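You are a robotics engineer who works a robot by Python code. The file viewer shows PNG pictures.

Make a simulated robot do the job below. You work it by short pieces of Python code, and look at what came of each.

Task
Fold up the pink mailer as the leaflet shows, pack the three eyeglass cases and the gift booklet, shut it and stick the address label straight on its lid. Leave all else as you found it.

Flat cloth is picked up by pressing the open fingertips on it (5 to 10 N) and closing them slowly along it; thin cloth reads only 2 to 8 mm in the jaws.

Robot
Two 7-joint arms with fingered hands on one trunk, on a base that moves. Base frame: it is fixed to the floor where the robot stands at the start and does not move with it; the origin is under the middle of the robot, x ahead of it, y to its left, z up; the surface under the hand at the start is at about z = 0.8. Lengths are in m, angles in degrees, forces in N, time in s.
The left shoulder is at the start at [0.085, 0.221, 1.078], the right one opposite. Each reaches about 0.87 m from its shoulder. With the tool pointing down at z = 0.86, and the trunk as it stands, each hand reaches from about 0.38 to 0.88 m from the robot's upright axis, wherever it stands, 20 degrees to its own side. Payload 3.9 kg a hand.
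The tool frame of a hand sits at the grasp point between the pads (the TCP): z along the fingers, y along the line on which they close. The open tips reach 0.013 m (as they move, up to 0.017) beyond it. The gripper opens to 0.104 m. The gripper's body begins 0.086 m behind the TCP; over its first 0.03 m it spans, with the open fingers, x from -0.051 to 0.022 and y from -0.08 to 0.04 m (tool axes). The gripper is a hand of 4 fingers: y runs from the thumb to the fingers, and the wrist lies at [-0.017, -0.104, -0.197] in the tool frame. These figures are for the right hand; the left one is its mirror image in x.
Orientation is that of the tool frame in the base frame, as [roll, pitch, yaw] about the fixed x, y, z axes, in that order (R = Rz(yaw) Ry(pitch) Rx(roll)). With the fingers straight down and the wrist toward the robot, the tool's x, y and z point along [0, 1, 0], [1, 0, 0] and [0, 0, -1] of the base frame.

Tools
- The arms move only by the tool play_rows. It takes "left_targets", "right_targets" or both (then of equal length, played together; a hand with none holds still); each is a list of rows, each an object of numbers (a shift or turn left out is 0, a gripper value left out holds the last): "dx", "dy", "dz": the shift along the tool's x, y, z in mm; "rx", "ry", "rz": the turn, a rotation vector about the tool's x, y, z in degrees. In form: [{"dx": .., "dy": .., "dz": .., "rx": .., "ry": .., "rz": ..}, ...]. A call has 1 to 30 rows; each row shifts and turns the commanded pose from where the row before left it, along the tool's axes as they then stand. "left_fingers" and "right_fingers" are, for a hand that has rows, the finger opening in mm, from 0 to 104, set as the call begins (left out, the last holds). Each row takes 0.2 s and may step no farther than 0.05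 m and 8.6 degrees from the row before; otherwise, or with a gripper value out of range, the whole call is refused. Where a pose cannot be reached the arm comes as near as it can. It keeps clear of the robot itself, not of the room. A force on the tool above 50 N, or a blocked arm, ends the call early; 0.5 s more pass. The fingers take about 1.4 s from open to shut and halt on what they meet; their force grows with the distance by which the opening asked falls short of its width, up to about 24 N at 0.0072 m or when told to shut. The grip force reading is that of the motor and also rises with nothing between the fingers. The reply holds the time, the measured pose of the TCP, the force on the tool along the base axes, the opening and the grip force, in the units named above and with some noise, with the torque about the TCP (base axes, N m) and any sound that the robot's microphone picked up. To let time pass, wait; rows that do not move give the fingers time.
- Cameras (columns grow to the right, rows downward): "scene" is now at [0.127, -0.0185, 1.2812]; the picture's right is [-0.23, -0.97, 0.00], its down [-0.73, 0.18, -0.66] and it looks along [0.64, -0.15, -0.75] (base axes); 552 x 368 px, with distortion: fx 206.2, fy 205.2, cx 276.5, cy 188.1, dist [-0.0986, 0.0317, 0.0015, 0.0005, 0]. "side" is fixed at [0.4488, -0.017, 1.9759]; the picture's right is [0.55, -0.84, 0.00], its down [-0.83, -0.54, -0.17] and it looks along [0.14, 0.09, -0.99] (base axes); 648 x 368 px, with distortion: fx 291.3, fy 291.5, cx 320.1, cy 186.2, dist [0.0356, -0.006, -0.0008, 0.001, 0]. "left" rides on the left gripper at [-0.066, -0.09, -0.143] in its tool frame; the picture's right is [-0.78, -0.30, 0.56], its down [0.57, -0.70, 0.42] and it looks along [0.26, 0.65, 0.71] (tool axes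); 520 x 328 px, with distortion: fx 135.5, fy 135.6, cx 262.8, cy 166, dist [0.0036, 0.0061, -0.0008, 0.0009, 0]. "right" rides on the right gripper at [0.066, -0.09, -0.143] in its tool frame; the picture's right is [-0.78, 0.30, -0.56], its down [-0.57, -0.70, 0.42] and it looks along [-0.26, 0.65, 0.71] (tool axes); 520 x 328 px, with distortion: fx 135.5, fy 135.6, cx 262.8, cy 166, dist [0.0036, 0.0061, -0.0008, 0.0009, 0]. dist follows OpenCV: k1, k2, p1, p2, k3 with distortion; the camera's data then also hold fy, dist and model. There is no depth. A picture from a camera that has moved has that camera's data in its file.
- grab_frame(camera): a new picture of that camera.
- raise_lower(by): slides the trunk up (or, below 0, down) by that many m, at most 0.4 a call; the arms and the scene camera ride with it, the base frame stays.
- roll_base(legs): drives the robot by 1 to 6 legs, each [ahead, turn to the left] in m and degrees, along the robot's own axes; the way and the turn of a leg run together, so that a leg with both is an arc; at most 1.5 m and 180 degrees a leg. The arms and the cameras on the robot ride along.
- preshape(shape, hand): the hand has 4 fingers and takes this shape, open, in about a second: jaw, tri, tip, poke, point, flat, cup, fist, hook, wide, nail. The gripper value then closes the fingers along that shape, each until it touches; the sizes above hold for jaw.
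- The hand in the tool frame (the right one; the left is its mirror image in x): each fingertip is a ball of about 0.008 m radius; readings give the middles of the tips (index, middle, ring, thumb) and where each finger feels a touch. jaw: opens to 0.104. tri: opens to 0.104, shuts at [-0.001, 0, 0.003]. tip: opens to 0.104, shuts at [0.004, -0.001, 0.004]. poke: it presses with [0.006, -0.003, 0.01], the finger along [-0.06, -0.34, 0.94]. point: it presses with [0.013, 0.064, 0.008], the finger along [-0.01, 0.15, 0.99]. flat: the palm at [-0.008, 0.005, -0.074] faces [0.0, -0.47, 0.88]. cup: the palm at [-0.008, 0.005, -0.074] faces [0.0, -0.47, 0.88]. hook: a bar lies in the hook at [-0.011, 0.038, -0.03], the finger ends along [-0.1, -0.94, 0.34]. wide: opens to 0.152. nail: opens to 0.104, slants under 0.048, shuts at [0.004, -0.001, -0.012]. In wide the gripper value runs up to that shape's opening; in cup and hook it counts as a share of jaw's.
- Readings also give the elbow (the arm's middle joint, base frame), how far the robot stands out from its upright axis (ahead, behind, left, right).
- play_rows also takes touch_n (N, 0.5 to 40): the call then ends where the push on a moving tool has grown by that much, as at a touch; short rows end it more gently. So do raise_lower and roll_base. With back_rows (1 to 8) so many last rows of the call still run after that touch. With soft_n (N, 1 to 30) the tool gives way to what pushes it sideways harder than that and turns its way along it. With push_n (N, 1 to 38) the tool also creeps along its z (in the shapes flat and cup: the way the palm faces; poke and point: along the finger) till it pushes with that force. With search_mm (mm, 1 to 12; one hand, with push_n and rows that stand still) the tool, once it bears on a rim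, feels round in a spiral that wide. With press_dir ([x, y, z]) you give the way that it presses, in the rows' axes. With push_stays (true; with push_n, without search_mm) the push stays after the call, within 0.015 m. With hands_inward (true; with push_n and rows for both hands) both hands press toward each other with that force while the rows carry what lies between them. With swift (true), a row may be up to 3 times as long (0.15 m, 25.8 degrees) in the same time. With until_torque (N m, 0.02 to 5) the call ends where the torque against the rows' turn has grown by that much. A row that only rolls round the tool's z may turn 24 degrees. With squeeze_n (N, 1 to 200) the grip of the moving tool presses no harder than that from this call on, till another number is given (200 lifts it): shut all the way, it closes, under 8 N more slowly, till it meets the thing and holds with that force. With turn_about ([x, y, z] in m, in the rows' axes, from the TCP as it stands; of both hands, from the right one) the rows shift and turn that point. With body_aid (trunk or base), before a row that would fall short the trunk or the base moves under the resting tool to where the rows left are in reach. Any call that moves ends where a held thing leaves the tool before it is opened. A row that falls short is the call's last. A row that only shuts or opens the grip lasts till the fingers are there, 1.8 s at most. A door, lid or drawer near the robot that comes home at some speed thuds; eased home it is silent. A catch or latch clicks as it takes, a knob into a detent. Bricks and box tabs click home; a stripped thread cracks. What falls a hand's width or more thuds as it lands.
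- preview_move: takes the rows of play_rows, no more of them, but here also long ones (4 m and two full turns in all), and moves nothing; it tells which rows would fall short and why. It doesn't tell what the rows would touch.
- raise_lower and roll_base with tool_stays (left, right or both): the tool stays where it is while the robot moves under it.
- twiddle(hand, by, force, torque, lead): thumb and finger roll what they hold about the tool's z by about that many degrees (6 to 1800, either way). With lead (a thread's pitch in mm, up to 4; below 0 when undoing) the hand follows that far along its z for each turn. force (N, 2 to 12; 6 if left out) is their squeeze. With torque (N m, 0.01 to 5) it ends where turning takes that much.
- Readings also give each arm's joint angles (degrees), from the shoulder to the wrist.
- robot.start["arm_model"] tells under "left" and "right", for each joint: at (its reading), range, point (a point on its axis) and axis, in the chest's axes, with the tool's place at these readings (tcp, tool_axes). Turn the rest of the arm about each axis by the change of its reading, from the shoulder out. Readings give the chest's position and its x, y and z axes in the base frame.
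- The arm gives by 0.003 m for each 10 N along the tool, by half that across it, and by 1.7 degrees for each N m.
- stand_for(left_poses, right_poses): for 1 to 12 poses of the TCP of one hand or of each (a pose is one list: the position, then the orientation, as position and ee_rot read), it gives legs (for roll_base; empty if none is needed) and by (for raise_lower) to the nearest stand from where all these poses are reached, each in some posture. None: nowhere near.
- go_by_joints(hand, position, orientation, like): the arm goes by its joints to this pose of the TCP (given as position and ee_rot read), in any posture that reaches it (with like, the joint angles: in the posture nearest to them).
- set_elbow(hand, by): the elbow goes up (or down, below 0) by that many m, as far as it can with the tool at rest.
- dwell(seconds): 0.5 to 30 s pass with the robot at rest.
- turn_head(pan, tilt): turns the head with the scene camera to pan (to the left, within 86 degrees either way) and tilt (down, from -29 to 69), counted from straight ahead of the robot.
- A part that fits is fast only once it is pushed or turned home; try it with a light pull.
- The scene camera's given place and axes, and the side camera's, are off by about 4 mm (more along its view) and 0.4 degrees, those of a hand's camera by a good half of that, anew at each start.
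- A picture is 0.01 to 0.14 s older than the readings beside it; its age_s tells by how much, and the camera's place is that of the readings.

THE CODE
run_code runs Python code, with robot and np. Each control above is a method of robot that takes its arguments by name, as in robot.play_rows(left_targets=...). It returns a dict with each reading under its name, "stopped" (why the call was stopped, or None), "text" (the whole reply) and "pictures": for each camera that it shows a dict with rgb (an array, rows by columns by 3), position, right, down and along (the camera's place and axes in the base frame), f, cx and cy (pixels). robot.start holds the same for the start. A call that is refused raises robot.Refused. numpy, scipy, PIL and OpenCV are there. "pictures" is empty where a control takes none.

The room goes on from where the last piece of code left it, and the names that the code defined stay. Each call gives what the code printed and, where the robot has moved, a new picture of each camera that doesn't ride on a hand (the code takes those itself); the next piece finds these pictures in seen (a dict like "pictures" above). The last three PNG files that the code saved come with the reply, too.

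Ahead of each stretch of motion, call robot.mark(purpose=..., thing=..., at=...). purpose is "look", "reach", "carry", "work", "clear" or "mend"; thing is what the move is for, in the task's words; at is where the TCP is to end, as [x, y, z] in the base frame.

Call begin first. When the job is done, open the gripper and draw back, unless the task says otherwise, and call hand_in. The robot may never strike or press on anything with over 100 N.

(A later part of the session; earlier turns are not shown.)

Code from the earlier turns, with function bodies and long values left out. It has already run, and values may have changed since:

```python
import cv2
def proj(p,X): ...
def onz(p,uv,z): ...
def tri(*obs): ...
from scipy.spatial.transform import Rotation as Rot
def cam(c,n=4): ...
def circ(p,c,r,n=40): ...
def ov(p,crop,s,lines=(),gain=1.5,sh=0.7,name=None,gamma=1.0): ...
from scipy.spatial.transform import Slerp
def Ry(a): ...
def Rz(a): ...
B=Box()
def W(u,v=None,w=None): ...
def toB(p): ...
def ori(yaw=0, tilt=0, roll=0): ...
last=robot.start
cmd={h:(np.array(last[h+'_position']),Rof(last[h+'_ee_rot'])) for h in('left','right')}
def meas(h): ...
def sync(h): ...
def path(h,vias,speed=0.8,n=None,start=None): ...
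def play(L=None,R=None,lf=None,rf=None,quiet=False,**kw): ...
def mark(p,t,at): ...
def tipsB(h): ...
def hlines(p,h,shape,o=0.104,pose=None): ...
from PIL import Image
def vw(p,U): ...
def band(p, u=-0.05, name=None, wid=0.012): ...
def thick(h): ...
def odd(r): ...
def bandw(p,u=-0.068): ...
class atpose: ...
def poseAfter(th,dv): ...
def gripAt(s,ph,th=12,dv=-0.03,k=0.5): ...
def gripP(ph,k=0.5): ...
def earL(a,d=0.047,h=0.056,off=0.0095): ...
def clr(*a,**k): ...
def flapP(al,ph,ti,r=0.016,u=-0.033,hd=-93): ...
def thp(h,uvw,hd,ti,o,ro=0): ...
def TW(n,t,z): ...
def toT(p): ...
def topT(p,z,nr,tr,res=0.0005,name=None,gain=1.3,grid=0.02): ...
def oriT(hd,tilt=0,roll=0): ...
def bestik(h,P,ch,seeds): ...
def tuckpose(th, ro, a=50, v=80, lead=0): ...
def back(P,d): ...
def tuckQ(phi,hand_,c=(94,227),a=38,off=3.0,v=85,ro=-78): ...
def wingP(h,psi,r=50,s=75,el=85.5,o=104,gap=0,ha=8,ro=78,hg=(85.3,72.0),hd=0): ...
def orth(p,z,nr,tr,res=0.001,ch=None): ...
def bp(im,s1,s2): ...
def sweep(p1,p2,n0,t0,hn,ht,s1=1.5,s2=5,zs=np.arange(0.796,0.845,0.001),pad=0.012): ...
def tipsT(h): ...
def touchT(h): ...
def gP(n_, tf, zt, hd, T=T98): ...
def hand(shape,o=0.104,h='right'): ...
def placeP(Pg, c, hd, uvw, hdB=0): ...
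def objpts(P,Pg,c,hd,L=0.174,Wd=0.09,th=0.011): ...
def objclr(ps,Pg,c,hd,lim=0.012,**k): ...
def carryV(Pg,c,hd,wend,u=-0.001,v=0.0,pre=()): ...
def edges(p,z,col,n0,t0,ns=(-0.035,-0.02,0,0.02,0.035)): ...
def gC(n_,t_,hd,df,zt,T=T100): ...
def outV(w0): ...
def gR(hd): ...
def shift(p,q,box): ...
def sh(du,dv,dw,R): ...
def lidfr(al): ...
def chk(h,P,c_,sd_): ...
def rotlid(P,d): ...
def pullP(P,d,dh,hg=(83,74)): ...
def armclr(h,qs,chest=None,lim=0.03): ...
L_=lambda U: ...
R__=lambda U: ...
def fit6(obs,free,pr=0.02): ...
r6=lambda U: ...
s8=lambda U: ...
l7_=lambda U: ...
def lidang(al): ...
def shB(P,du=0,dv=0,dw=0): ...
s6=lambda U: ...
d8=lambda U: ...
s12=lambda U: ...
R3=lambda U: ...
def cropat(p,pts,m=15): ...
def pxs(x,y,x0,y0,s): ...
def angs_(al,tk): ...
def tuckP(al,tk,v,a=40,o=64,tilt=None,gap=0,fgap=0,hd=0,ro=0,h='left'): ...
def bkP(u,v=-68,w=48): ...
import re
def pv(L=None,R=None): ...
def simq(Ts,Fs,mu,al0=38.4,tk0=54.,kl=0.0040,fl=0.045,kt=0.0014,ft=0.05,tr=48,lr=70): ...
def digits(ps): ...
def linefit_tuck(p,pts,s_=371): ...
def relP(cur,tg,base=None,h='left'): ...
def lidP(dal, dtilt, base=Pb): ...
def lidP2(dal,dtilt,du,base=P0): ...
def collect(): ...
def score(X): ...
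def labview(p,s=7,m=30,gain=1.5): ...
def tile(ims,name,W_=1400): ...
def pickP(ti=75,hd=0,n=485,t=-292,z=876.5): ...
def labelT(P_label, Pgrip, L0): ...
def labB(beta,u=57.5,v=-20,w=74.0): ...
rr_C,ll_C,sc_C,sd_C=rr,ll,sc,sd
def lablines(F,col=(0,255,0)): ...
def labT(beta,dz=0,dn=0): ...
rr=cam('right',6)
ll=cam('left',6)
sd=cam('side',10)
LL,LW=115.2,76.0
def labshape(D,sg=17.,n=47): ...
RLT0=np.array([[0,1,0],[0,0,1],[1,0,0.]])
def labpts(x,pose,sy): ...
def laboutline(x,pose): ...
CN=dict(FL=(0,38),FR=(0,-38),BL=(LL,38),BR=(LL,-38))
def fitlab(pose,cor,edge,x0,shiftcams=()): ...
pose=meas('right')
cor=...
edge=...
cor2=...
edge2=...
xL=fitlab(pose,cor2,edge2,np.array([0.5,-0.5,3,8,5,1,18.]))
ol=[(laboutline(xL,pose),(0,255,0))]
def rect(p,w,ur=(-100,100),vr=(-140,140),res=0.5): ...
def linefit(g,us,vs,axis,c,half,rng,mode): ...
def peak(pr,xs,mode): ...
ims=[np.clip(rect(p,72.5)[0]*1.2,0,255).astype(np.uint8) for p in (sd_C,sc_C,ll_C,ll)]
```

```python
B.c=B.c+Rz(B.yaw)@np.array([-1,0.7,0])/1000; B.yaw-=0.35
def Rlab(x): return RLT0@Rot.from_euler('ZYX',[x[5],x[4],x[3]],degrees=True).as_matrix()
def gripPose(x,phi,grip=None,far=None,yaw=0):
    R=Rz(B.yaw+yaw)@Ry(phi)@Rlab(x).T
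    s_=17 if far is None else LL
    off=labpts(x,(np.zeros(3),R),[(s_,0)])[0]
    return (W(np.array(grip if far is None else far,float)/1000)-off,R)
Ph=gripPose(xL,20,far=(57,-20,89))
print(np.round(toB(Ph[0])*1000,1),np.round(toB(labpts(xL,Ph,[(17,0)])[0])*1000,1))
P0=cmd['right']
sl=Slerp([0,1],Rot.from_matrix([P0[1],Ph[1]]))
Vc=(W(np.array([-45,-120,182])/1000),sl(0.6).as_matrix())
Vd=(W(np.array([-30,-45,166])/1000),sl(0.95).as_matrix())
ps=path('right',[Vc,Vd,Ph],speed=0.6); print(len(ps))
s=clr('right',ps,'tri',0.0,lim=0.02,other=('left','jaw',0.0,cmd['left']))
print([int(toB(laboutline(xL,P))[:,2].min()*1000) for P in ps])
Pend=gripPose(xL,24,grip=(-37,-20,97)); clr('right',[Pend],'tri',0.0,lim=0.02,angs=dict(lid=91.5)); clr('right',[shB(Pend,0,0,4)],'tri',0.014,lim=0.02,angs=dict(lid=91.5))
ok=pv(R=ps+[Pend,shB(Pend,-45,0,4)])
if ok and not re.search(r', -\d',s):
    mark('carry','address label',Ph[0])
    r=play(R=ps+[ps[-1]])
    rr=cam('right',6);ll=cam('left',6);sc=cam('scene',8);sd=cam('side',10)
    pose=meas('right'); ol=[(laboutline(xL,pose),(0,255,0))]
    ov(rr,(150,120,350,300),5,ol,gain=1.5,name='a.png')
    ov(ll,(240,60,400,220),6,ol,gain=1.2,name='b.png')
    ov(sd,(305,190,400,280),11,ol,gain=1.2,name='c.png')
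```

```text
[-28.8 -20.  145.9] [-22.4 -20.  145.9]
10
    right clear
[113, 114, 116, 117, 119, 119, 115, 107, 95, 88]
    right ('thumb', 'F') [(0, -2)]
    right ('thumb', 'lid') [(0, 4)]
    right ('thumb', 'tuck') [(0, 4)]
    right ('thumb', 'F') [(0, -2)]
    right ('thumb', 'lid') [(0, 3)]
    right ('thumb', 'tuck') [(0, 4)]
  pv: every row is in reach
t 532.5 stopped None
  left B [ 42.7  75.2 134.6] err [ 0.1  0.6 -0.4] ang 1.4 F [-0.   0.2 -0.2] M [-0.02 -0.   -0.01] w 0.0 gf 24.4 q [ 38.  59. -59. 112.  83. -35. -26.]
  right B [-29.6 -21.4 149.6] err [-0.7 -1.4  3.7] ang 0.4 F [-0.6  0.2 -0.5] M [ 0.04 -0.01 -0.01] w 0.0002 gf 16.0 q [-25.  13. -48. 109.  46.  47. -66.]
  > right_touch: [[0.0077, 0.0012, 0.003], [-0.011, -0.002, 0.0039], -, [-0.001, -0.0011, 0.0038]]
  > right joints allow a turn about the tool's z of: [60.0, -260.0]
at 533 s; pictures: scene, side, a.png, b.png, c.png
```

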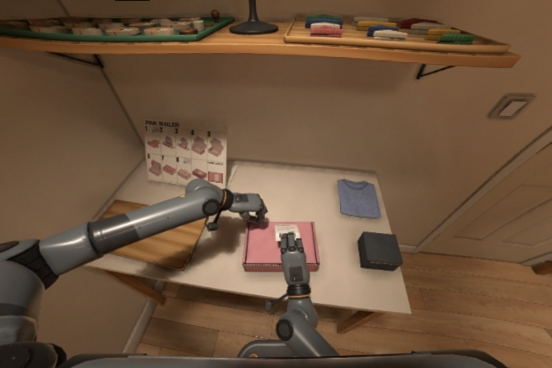

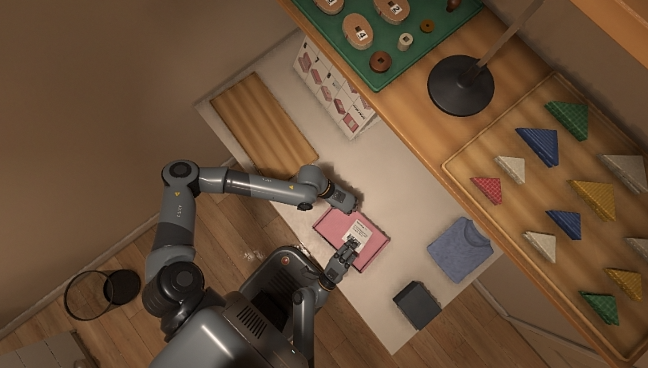

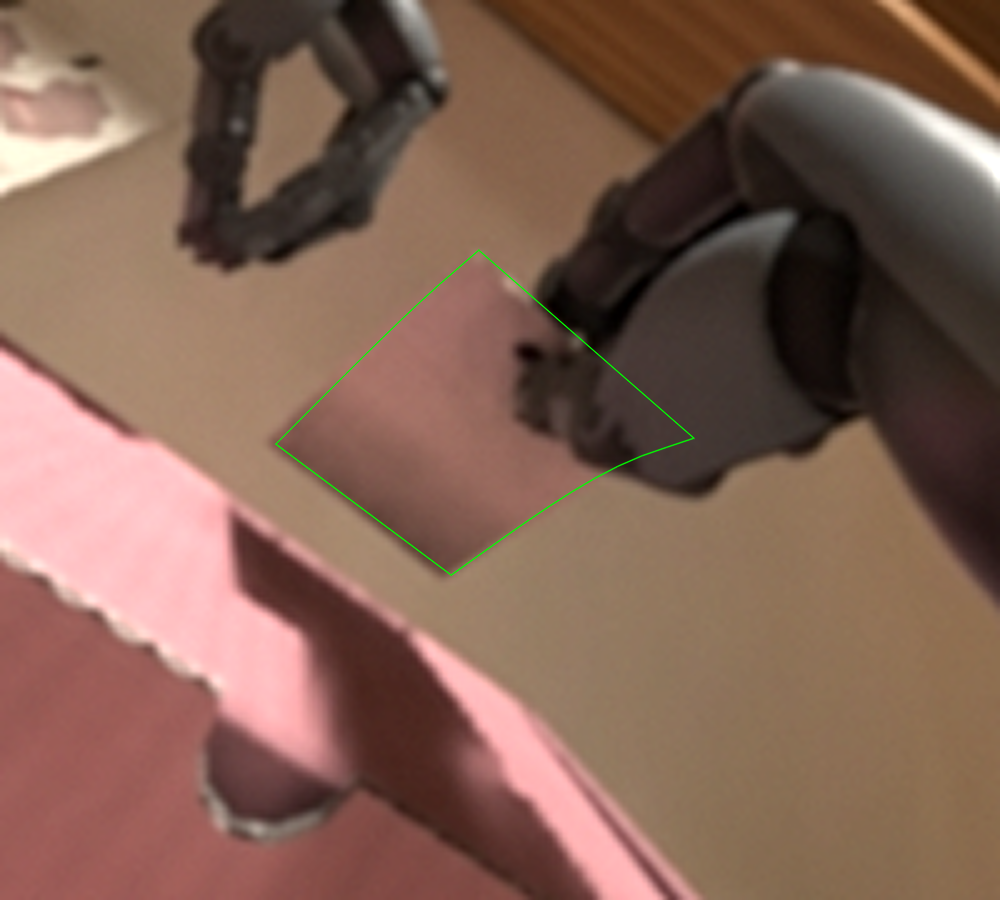

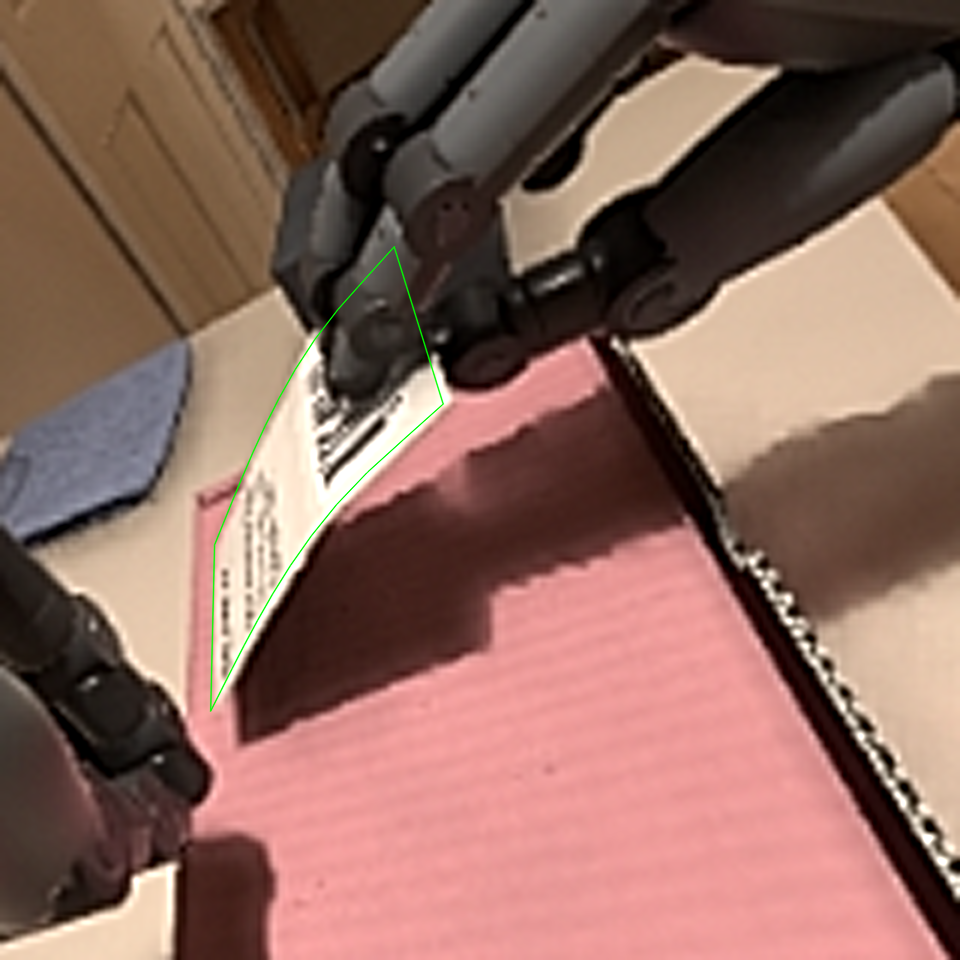

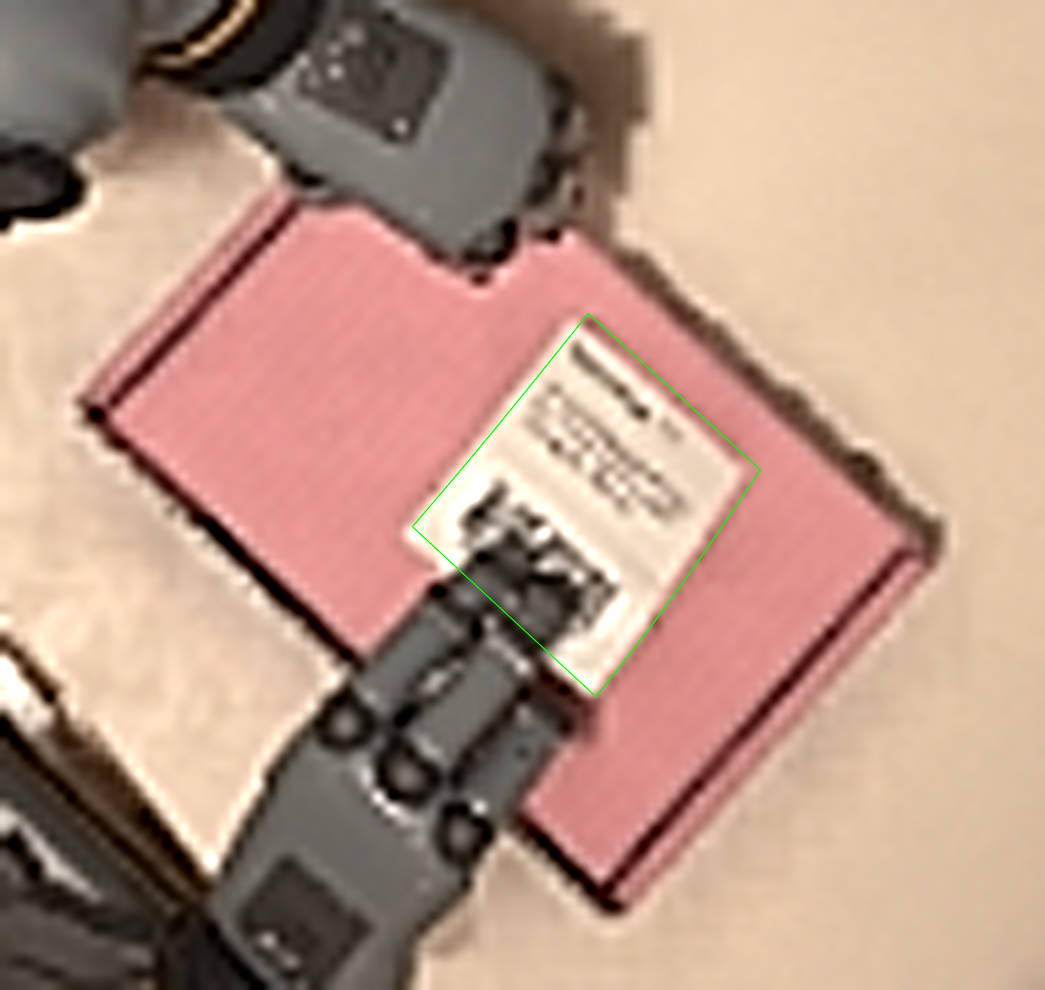

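```python
cor=[(rr,'FL',pxs(478,255,150,120,5)),(rr,'BL',pxs(271,440,150,120,5)),(rr,'BR',pxs(447,576,150,120,5)),
(ll,'FL',pxs(450,403,240,60,6)),(ll,'BL',pxs(211,712,240,60,6)),(ll,'BR',pxs(212,547,240,60,6)),
(sd,'BL',pxs(576,316,305,190,11)),(sd,'BR',pxs(747,470,305,190,11)),(sd,'FL',pxs(402,533,305,190,11)),(sd,'FR',pxs(590,693,305,190,11))]
edge=[(rr,-38,pxs(600,478,150,120,5)),(ll,38,pxs(330,522,240,60,6)),(ll,-38,pxs(290,378,240,60,6))]
xL2=fitlab(pose,cor,edge,xL)
Cn={k:toB(labpts(xL2,pose,[v])[0])*1000 for k,v in CN.items()}
for k in Cn: print(k,np.round(Cn[k],1), np.round(toB(tri(*[(p,px) for p,kk,px in cor if kk==k])[0])*1000,1) if k!='FR' else '')
d=Cn['BL']-Cn['BR']; print('yaw',-np.degrees(np.arctan2(d[0],d[1])),'roll',np.degrees(np.arctan2(d[2],d[1])))
# far edge and side edges by line fits in the side picture
wf=(Cn['BL'][2]+Cn['BR'][2])/2
im,us,vs=rect(sd,wf); print('far edge (side cam)',linefit(im[...,1],us,vs,'u',Cn['BL'][0],7,(-50,12),'down'))
im,us,vs=rect(sc,wf); print('far edge (scene cam)',linefit(im[...,1],us,vs,'u',Cn['BL'][0],8,(-50,12),'down'))
prof=toB(labpts(xL2,pose,[(s_,0) for s_ in np.linspace(0,LL,20)]))*1000
wfun=lambda U: np.interp(U,prof[:,0],prof[:,2])
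for nm,p in (('side',sd),('scene',sc)):
    im,us,vs=rect(p,wfun); print(nm,'left edge',linefit(im[...,1],us,vs,'v',18,7,(-25,48),'down'),'right edge',linefit(im[...,1],us,vs,'v',-58,7,(-5,48),'up'))
print(np.round(np.array(last['right_fingertips'])*1000,1))
ov(ll,(280,60,400,150),9,hlines(ll,'right','tri',0.0)[-10:],gain=1.6,name='a.png')
```

```text
pos [-0.1  0.4  5.6] roll,pitch,yaw [7.4 0.7 1.4] droop 21.9 cam shifts []
 res [ 0.  -0.3  0.2  0.3 -0.1 -0.4  0.4  0.1  0.3  0.2  0.5  0.2  0.6 -0.3  0.9 -0.3  0.6 -0.2  0.4  0.5 -0.3 -0.4  0.5]
FL [-41.   16.2 154.1] [-41.8  16.5 153.9]
FR [-39.5 -59.8 153.4] 
BL [55.  18.6 92.6] [53.6 19.4 93.4]
BR [ 56.6 -57.4  92. ] [ 54.9 -56.5  92.5]
yaw 1.1725869955463484 roll 0.4738002342956203
far edge (side cam) (1.07, 52.3, 0.24)
far edge (scene cam) (7.27, 54.0, 1.4)
side left edge (2.0, 19.0, 0.16) right edge (2.14, -56.3, 0.21)
scene left edge (3.16, 19.0, 0.25) right edge (2.57, -57.3, 0.17)
[[  7.2   6.4   2.6]
 [-11.6   3.7   3.8]
 [-30.4  -3.7 -63.7]
 [ -0.3  -5.8   2. ]]
at 533 s; pictures: a.png
```

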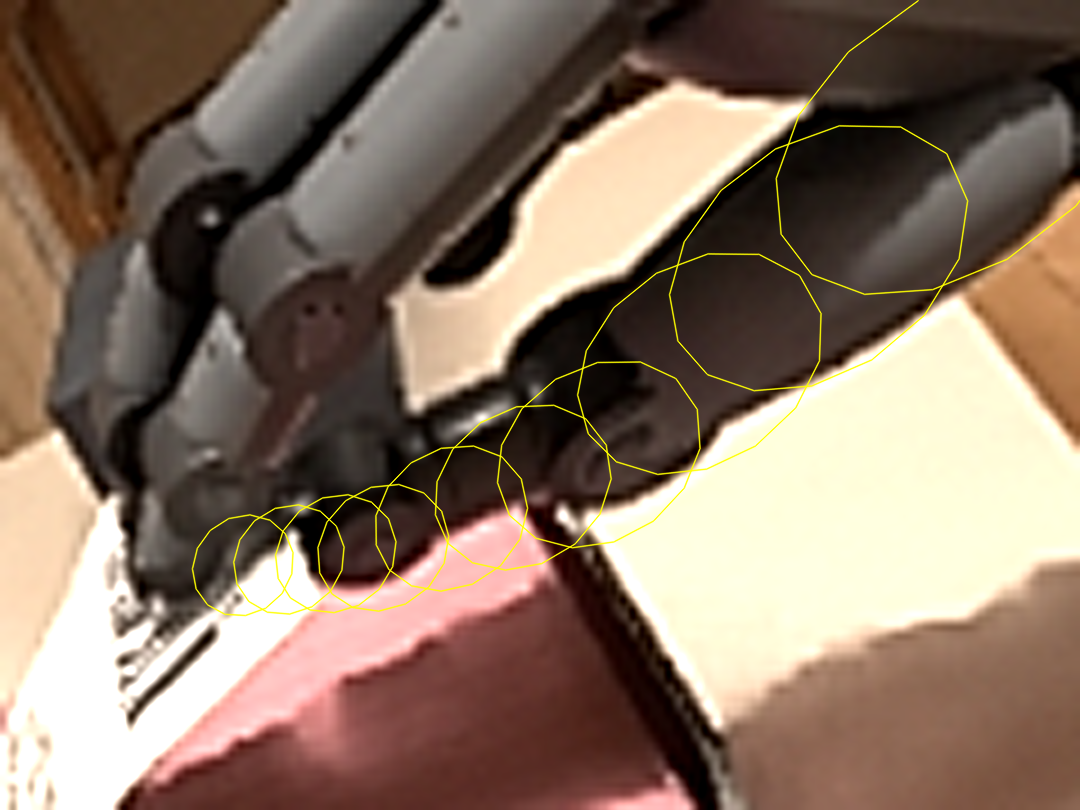

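```python
xL=xL2
Pa=gripPose(xL,20,far=(58,-20,78))
Pb_=gripPose(xL,21.5,grip=(-27.5,-20,119))
Pc_=gripPose(xL,23.5,grip=(-33,-20,107))
Pd_=gripPose(xL,25,grip=(-36,-20,99))
print(np.round(toB(labpts(xL,Pa,[(17,0)])[0])*1000,1), 'turn',np.round(Rot.from_matrix(Pa[1]@meas('right')[1].T).as_rotvec(degrees=True)@Rz(B.yaw),1))
psR=path('right',[Pa,Pb_,Pc_,Pd_],n=10)
RL=ori(-84,3,0)
PLh=(W(np.array([43,-20,116])/1000),RL)
psL=path('left',[(W(np.array([45,20,134])/1000),ori(-80,6,0)),PLh],n=10)
clr('right',[Pd_],'tri',0.0,lim=0.01,angs=dict(lid=91.5))
s=clr('left',psL,'jaw',0.036,lim=0.025,other=('right','tri',0.0,psR))
print([np.round(toB(P[0])*1000).astype(int).tolist() for P in psL]); print([np.round(toB(P[0])*1000).astype(int).tolist() for P in psR])
if pv(L=psL,R=psR):
    mark('carry','address label',Pd_[0])
    r=play(L=psL+[psL[-1]],R=psR+[psR[-1]],lf=36)
    print(np.round(tipsB('left'),1)); print(np.round(tipsB('right'),1))
    rr=cam('right',6);ll=cam('left',6);sc=cam('scene',8);sd=cam('side',10)
    tg=[(W(np.array([[57.5,18,73.5],[57.5,-58,73.5],[-57.5,-58,69.5],[-57.5,18,69.5],[57.5,18,73.5]])/1000),(0,255,0))]
    ov(rr,(150,120,350,300),5,tg,gain=1.5,name='a.png')
    ov(ll,(220,100,440,320),4.5,tg,gain=1.2,name='b.png')
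    ov(sd,(305,190,400,280),11,tg,gain=1.2,name='c.png')
```

```text
[-20.5 -20.  136. ] turn [-0.5  1.4 -1.2]
    right ('thumb', 'F') [(0, 3)]
    right ('thumb', 'lid') [(0, 9)]
    right ('thumb', 'tuck') [(0, 9)]
    left clear
[[43, 70, 135], [44, 61, 135], [44, 49, 135], [45, 38, 135], [45, 26, 134], [45, 14, 133], [45, 3, 129], [44, -9, 123], [43, -17, 118], [43, -20, 116]]
[[-28, -20, 144], [-26, -20, 140], [-26, -20, 134], [-29, -20, 129], [-32, -20, 123], [-34, -20, 118], [-37, -20, 112], [-39, -20, 107], [-41, -20, 103], [-41, -20, 101]]
  pv: every row is in reach
t 535.2 stopped None
  left B [ 42.8 -19.1 114.3] err [-0.2  0.9 -1.7] ang 1.3 F [ 0.2  1.  -0.5] M [-0.01  0.01 -0.02] w 0.0335 gf 0.1 q [ 49.  40. -67. 100.  79. -46. -27.]
  right B [-43.  -20.2 104. ] err [-1.7 -0.4  3.1] ang 0.4 F [ 0.4  0.2 -1. ] M [-0.01 -0.02  0.04] w 0.0002 gf 15.8 q [-25.  13. -49. 106.  52.  47. -69.]
  > right_touch: [[0.0081, 0.0014, 0.0024], [-0.0106, -0.002, 0.0047], -, [-0.0009, -0.0006, 0.003]]
  > left joints allow a turn about the tool's z of: [160.0, -150.0]
  > right joints allow a turn about the tool's z of: [60.0, -260.0]
[[ 36.7 -45.4 112.4]
 [ 55.7 -43.1 111.4]
 [ 76.9 -41.1 115.2]
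 [ 39.6   7.6 109.3]]
[[ -38.2  -12.4  107.9]
 [ -37.7  -31.4  107.2]
 [-101.7  -49.5  130.3]
 [ -43.5  -21.3   98. ]]
at 535 s; pictures: scene, side, a.png, b.png, c.png
```

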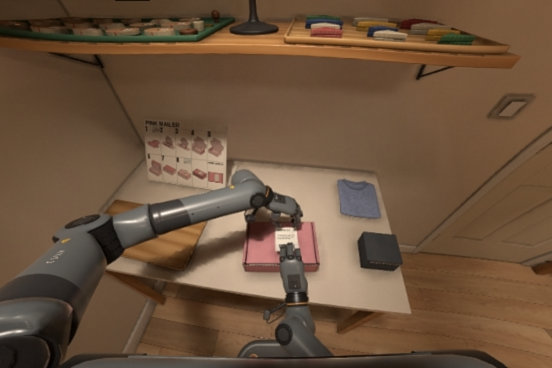

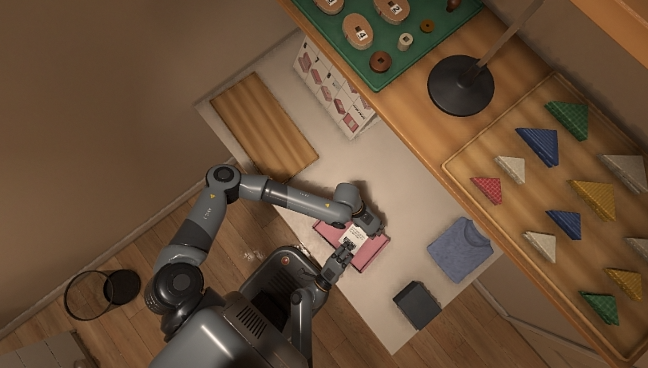

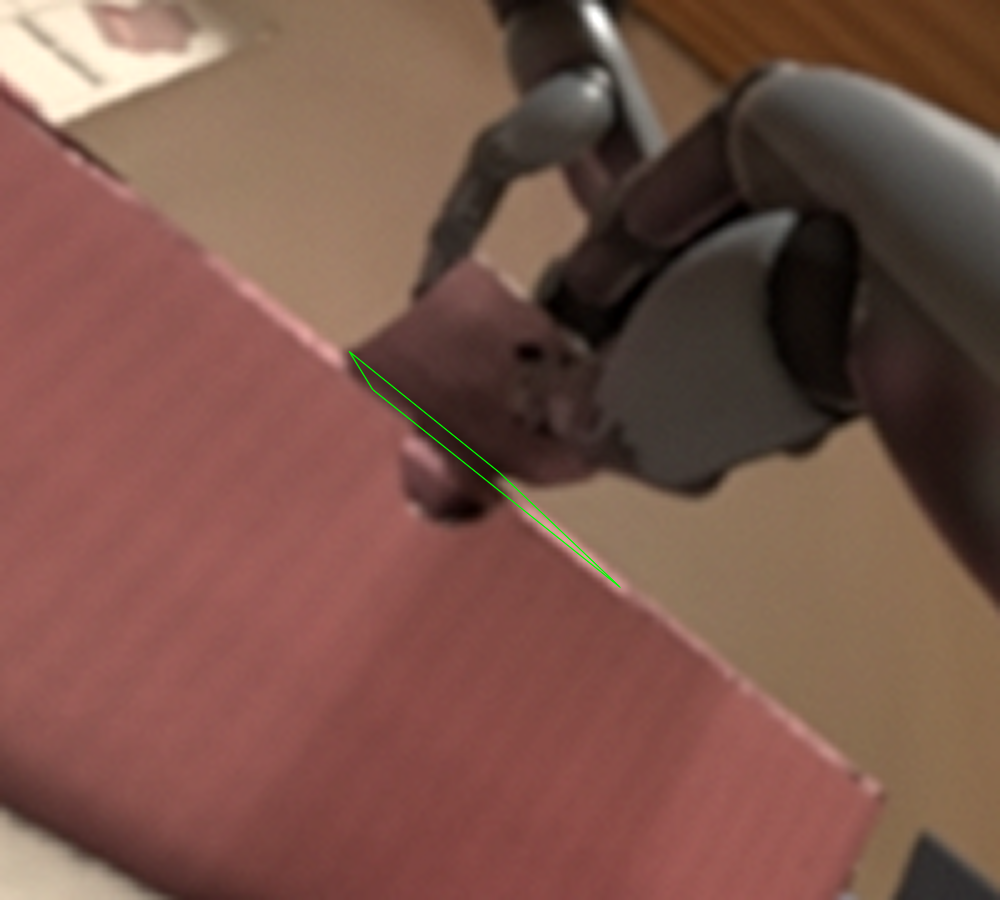

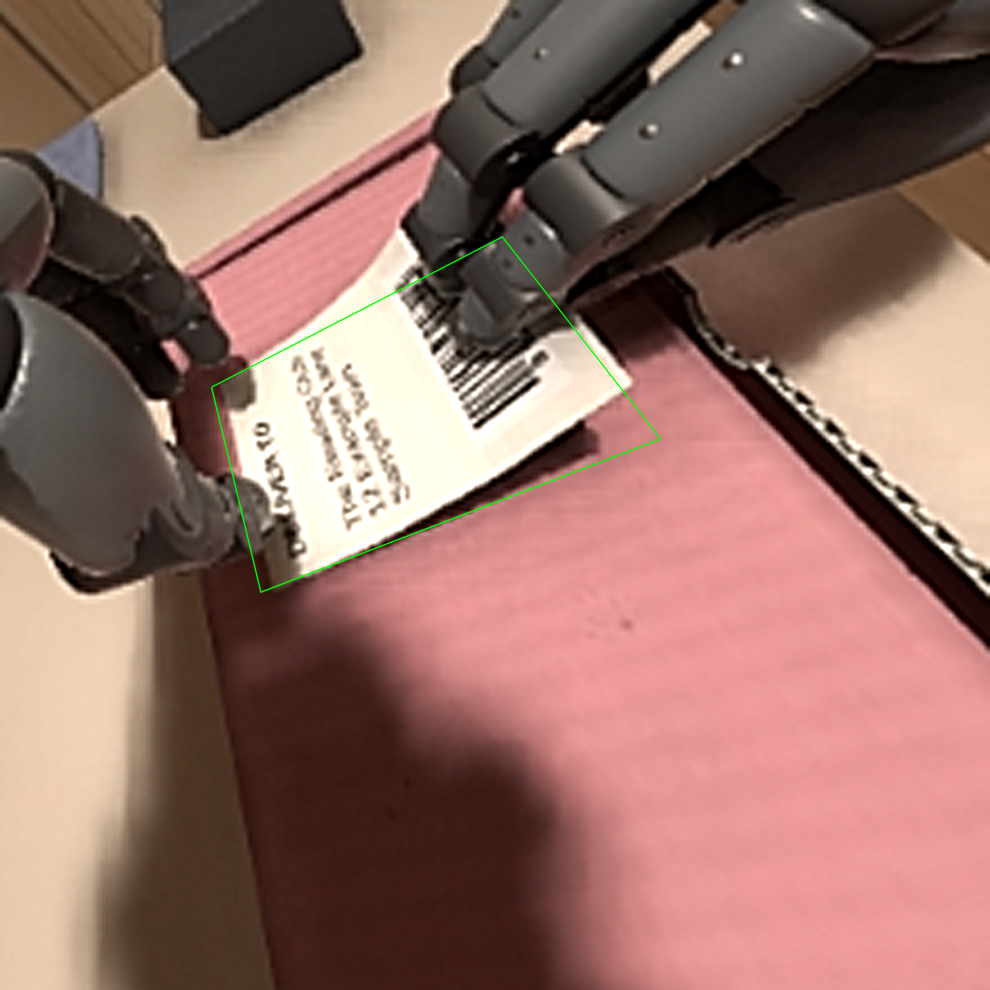

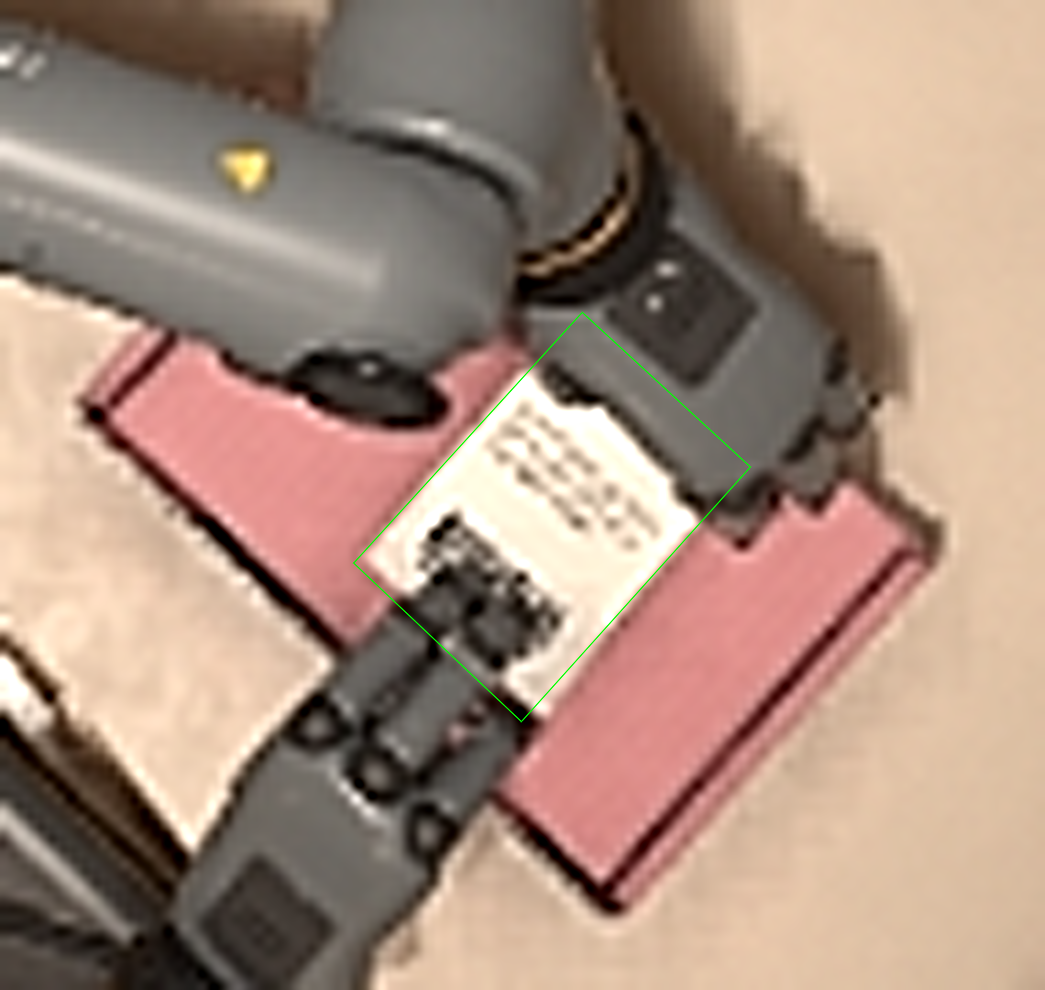

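```python
lidw=lambda U: 71.2+0.038*U
im,us,vs=rect(ll,lidw); Image.fromarray(cv2.resize(np.clip(im*1.1,0,255).astype(np.uint8),None,fx=1.8,fy=1.8)).save('a.png')
print('far edge',linefit(im[...,1],us,vs,'u',56,6,(-40,-5),'down'),'Rgap',linefit(im.sum(2),us,vs,'v',-113,7,(-10,55),'dark'),'front',linefit(im.sum(2),us,vs,'u',-80,7,(20,100),'dark'))
BLc=toB(onz(ll,pxs(263,590,220,100,4.5),0.803+0.0735))*1000; BRc=toB(onz(ll,pxs(216,392,220,100,4.5),0.803+0.0735))*1000; print(BLc,BRc)
FLc=tri((ll,pxs(633,383,220,100,4.5)),(rr,pxs(478,257,150,120,5)),(sd,pxs(367,568,305,190,11)))[0]; print(toB(FLc)*1000)
```

```text
far edge (-8.94, 54.8, 2.73) Rgap (1.45, -114.5, 0.06) front (0.29, -81.0, 0.11)
[56.5306 17.8233 73.5   ] [ 55.9906 -54.7054  73.5   ]
[-55.5177  17.0907 107.1672]
at 535 s; pictures: a.png
```

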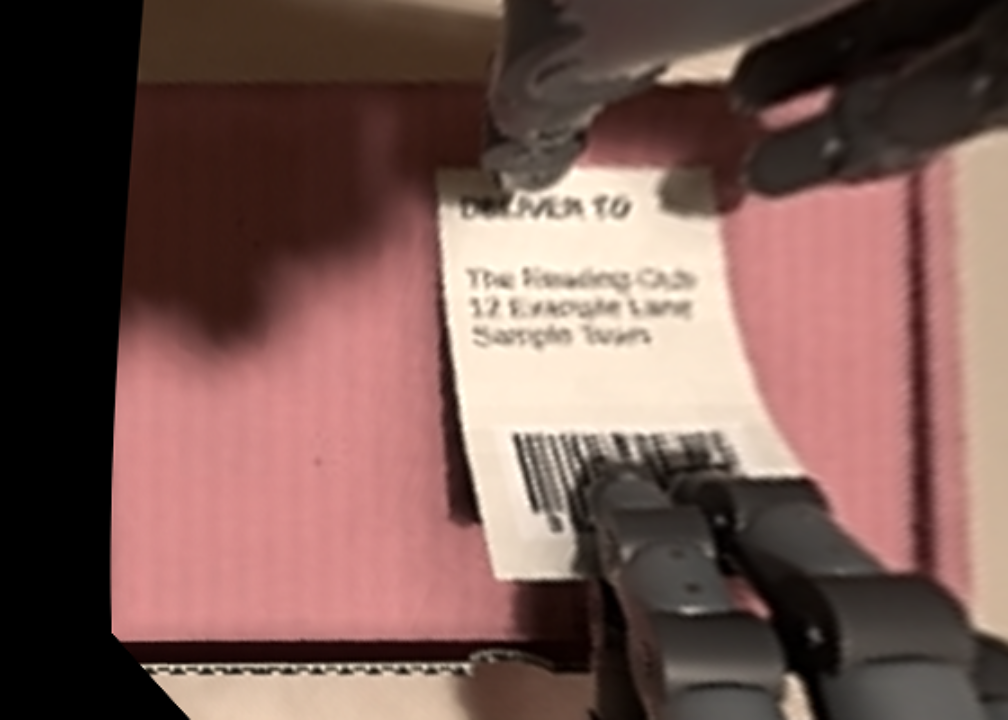

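```python
P0=cmd['left']
Pp=(W(np.array([39,-21,92])/1000),ori(-84,1,0))
ps=path('left',[Pp],n=3)
mark('work','address label',shB(Pp,0,0,-8)[0])
r=play(L=ps,quiet=True)
r=play(L=[shB(Pp,0,0,-3*k) for k in range(1,6)],touch_n=3)
print(np.round(tipsB('left'),1))
if r['stopped']:
    r=play(L=[cmd['left']]*4,push_n=8,push_stays=True); sync('left')
    print(np.round(tipsB('left'),1))
    rr=cam('right',4);ll=cam('left',6);sc=cam('scene',4);sd=cam('side',6)
    ov(ll,(220,100,440,320),4.5,tg,gain=1.2,name='b.png')
```

```text
t 537.6 stopped stopped in row 4 (left hand): the force on the tool changed by as much as was asked; the commanded pose now lies on the row's line, as far along as the tool got
  left B [ 37.4 -21.8  86.1] err [-1.6 -0.8  9.1] ang 1.1 F [ 0.5 -0.3  1. ] M [ 0.02 -0.01  0.01] w 0.0341 gf 0.1 q [ 49.  38. -70.  97.  76. -45. -26.]
  right B [-42.8 -20.5 103.8] err [-1.6 -0.7  2.9] ang 0.5 F [-0.3  0.6 -0.3] M [-0.01 -0.05 -0.02] w 0.0002 gf 15.9 q [-25.  13. -49. 106.  52.  47. -69.]
  > left_touch: [-, -, -, [-0.0038, -0.0311, 0.0129]]
  > right_touch: [[0.0082, 0.0006, 0.0033], [-0.0111, -0.0025, 0.0034], -, [0.0002, -0.0004, 0.0025]]
  > left joints allow a turn about the tool's z of: [150.0, -150.0]
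  > stopped in row 4 (left hand): the force on the tool changed by as much as was asked; the commanded pose now lies on the row's line, as far along as the tool got
[[ 31.3 -48.1  83.2]
 [ 50.3 -45.8  82.3]
 [ 71.5 -43.9  86.2]
 [ 34.2   5.   82.1]]
t 538.5 stopped None
  left B [ 37.8 -22.   85.6] err [ 0.4 -0.1 -0.5] ang 0.2 F [-1.1  0.9  8.2] M [ 0.27  0.1  -0.01] w 0.0348 gf 0.2 q [ 49.  38. -70.  97.  76. -45. -26.]
  right B [-42.9 -20.1 103.8] err [-1.6 -0.3  2.9] ang 0.4 F [ 2.9  0.8 -0.1] M [-0.01  0.02  0.02] w 0.0002 gf 15.5 q [-25.  13. -49. 106.  52.  47. -69.]
  > left_mean force: [-1.15, 0.71, 6.2]
  > left_still pressing with: 8
  > left_touch: [-, -, -, [-0.0052, -0.0304, 0.0129]]
  > right_mean force: [1.25, 0.02, -0.71]
  > right_touch: [[0.0081, 0.0009, 0.0032], [-0.0113, -0.0023, 0.0027], -, [-0.0008, -0.0006, 0.0032]]
  > left joints allow a turn about the tool's z of: [150.0, -140.0]
[[ 31.8 -48.2  82.6]
 [ 50.8 -45.8  81.8]
 [ 72.  -43.9  85.7]
 [ 34.5   4.7  81.4]]
at 539 s; pictures: scene, side, b.png
```

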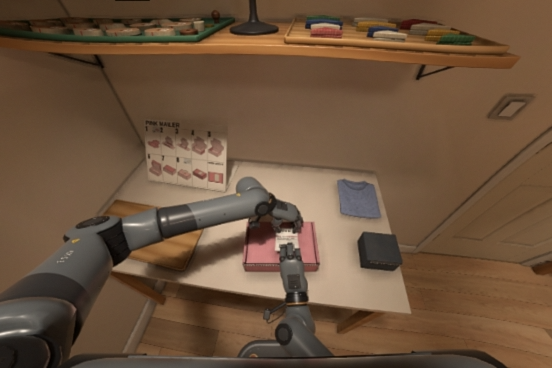

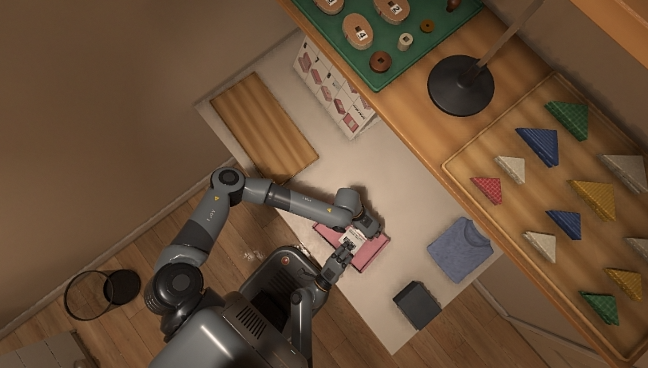

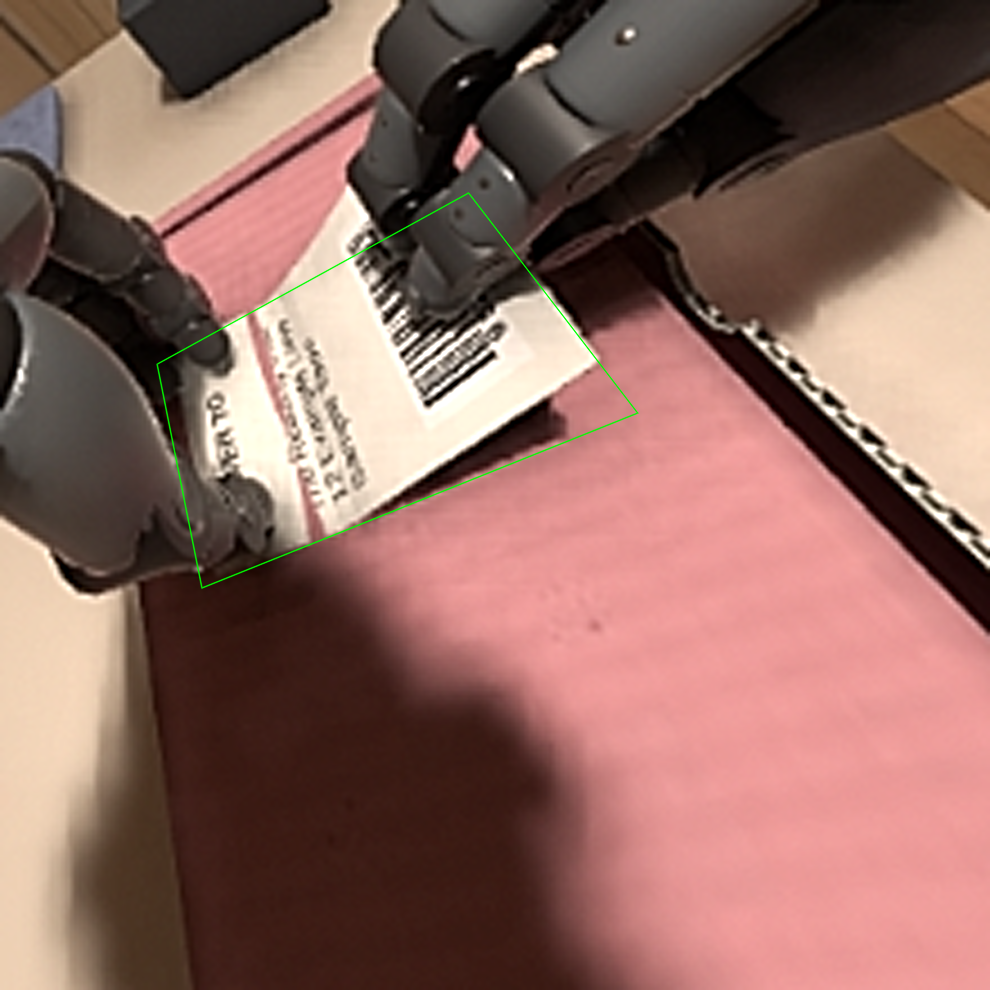

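```python
P0=cmd['right']
vias=[shB(P0,0,0,3),shB(P0,-22,0,3),shB(P0,-58,-6,4)]
ps=[shB(P0,0,0,2),shB(P0,0,0,3)]+path('right',vias[1:],n=6,start=vias[0])
if pv(R=ps):
    mark('clear','address label',ps[-1][0])
    r=play(R=ps,rf=18,squeeze_n=200)
    rr=cam('right',4);ll=cam('left',6);sc=cam('scene',4);sd=cam('side',6)
    ov(ll,(220,100,440,320),4.5,tg,gain=1.2,name='b.png')
    ov(rr,(150,120,350,300),5,tg,gain=1.5,name='a.png')
    im,us,vs=rect(ll,lidw); Image.fromarray(cv2.resize(np.clip(im*1.1,0,255).astype(np.uint8),None,fx=1.8,fy=1.8)).save('c.png')
```

```text
pv: every row is in reach
t 541.3 stopped None
  left B [ 37.6 -22.8  85.4] err [-0.3 -0.9 -0.2] ang 0.3 F [-0.4 -2.2  7.5] M [0.2  0.08 0.02] w 0.0348 gf 0.0 q [ 50.  38. -70.  96.  76. -45. -25.]
  right B [-100.9  -26.   107.2] err [-1.6 -0.2  2.3] ang 0.5 F [-0.1  0.3  0.3] M [ 0.01 -0.03  0.  ] w 0.0169 gf 0.1 q [-32.  18. -54. 110.  48.  52. -68.]
  > left_still pressing with: 8
  > left_touch: [-, -, -, [-0.0043, -0.0299, 0.0136]]
  > right joints allow a turn about the tool's z of: [70.0, -260.0]
at 541 s; pictures: scene, side, b.png, a.png, c.png
```

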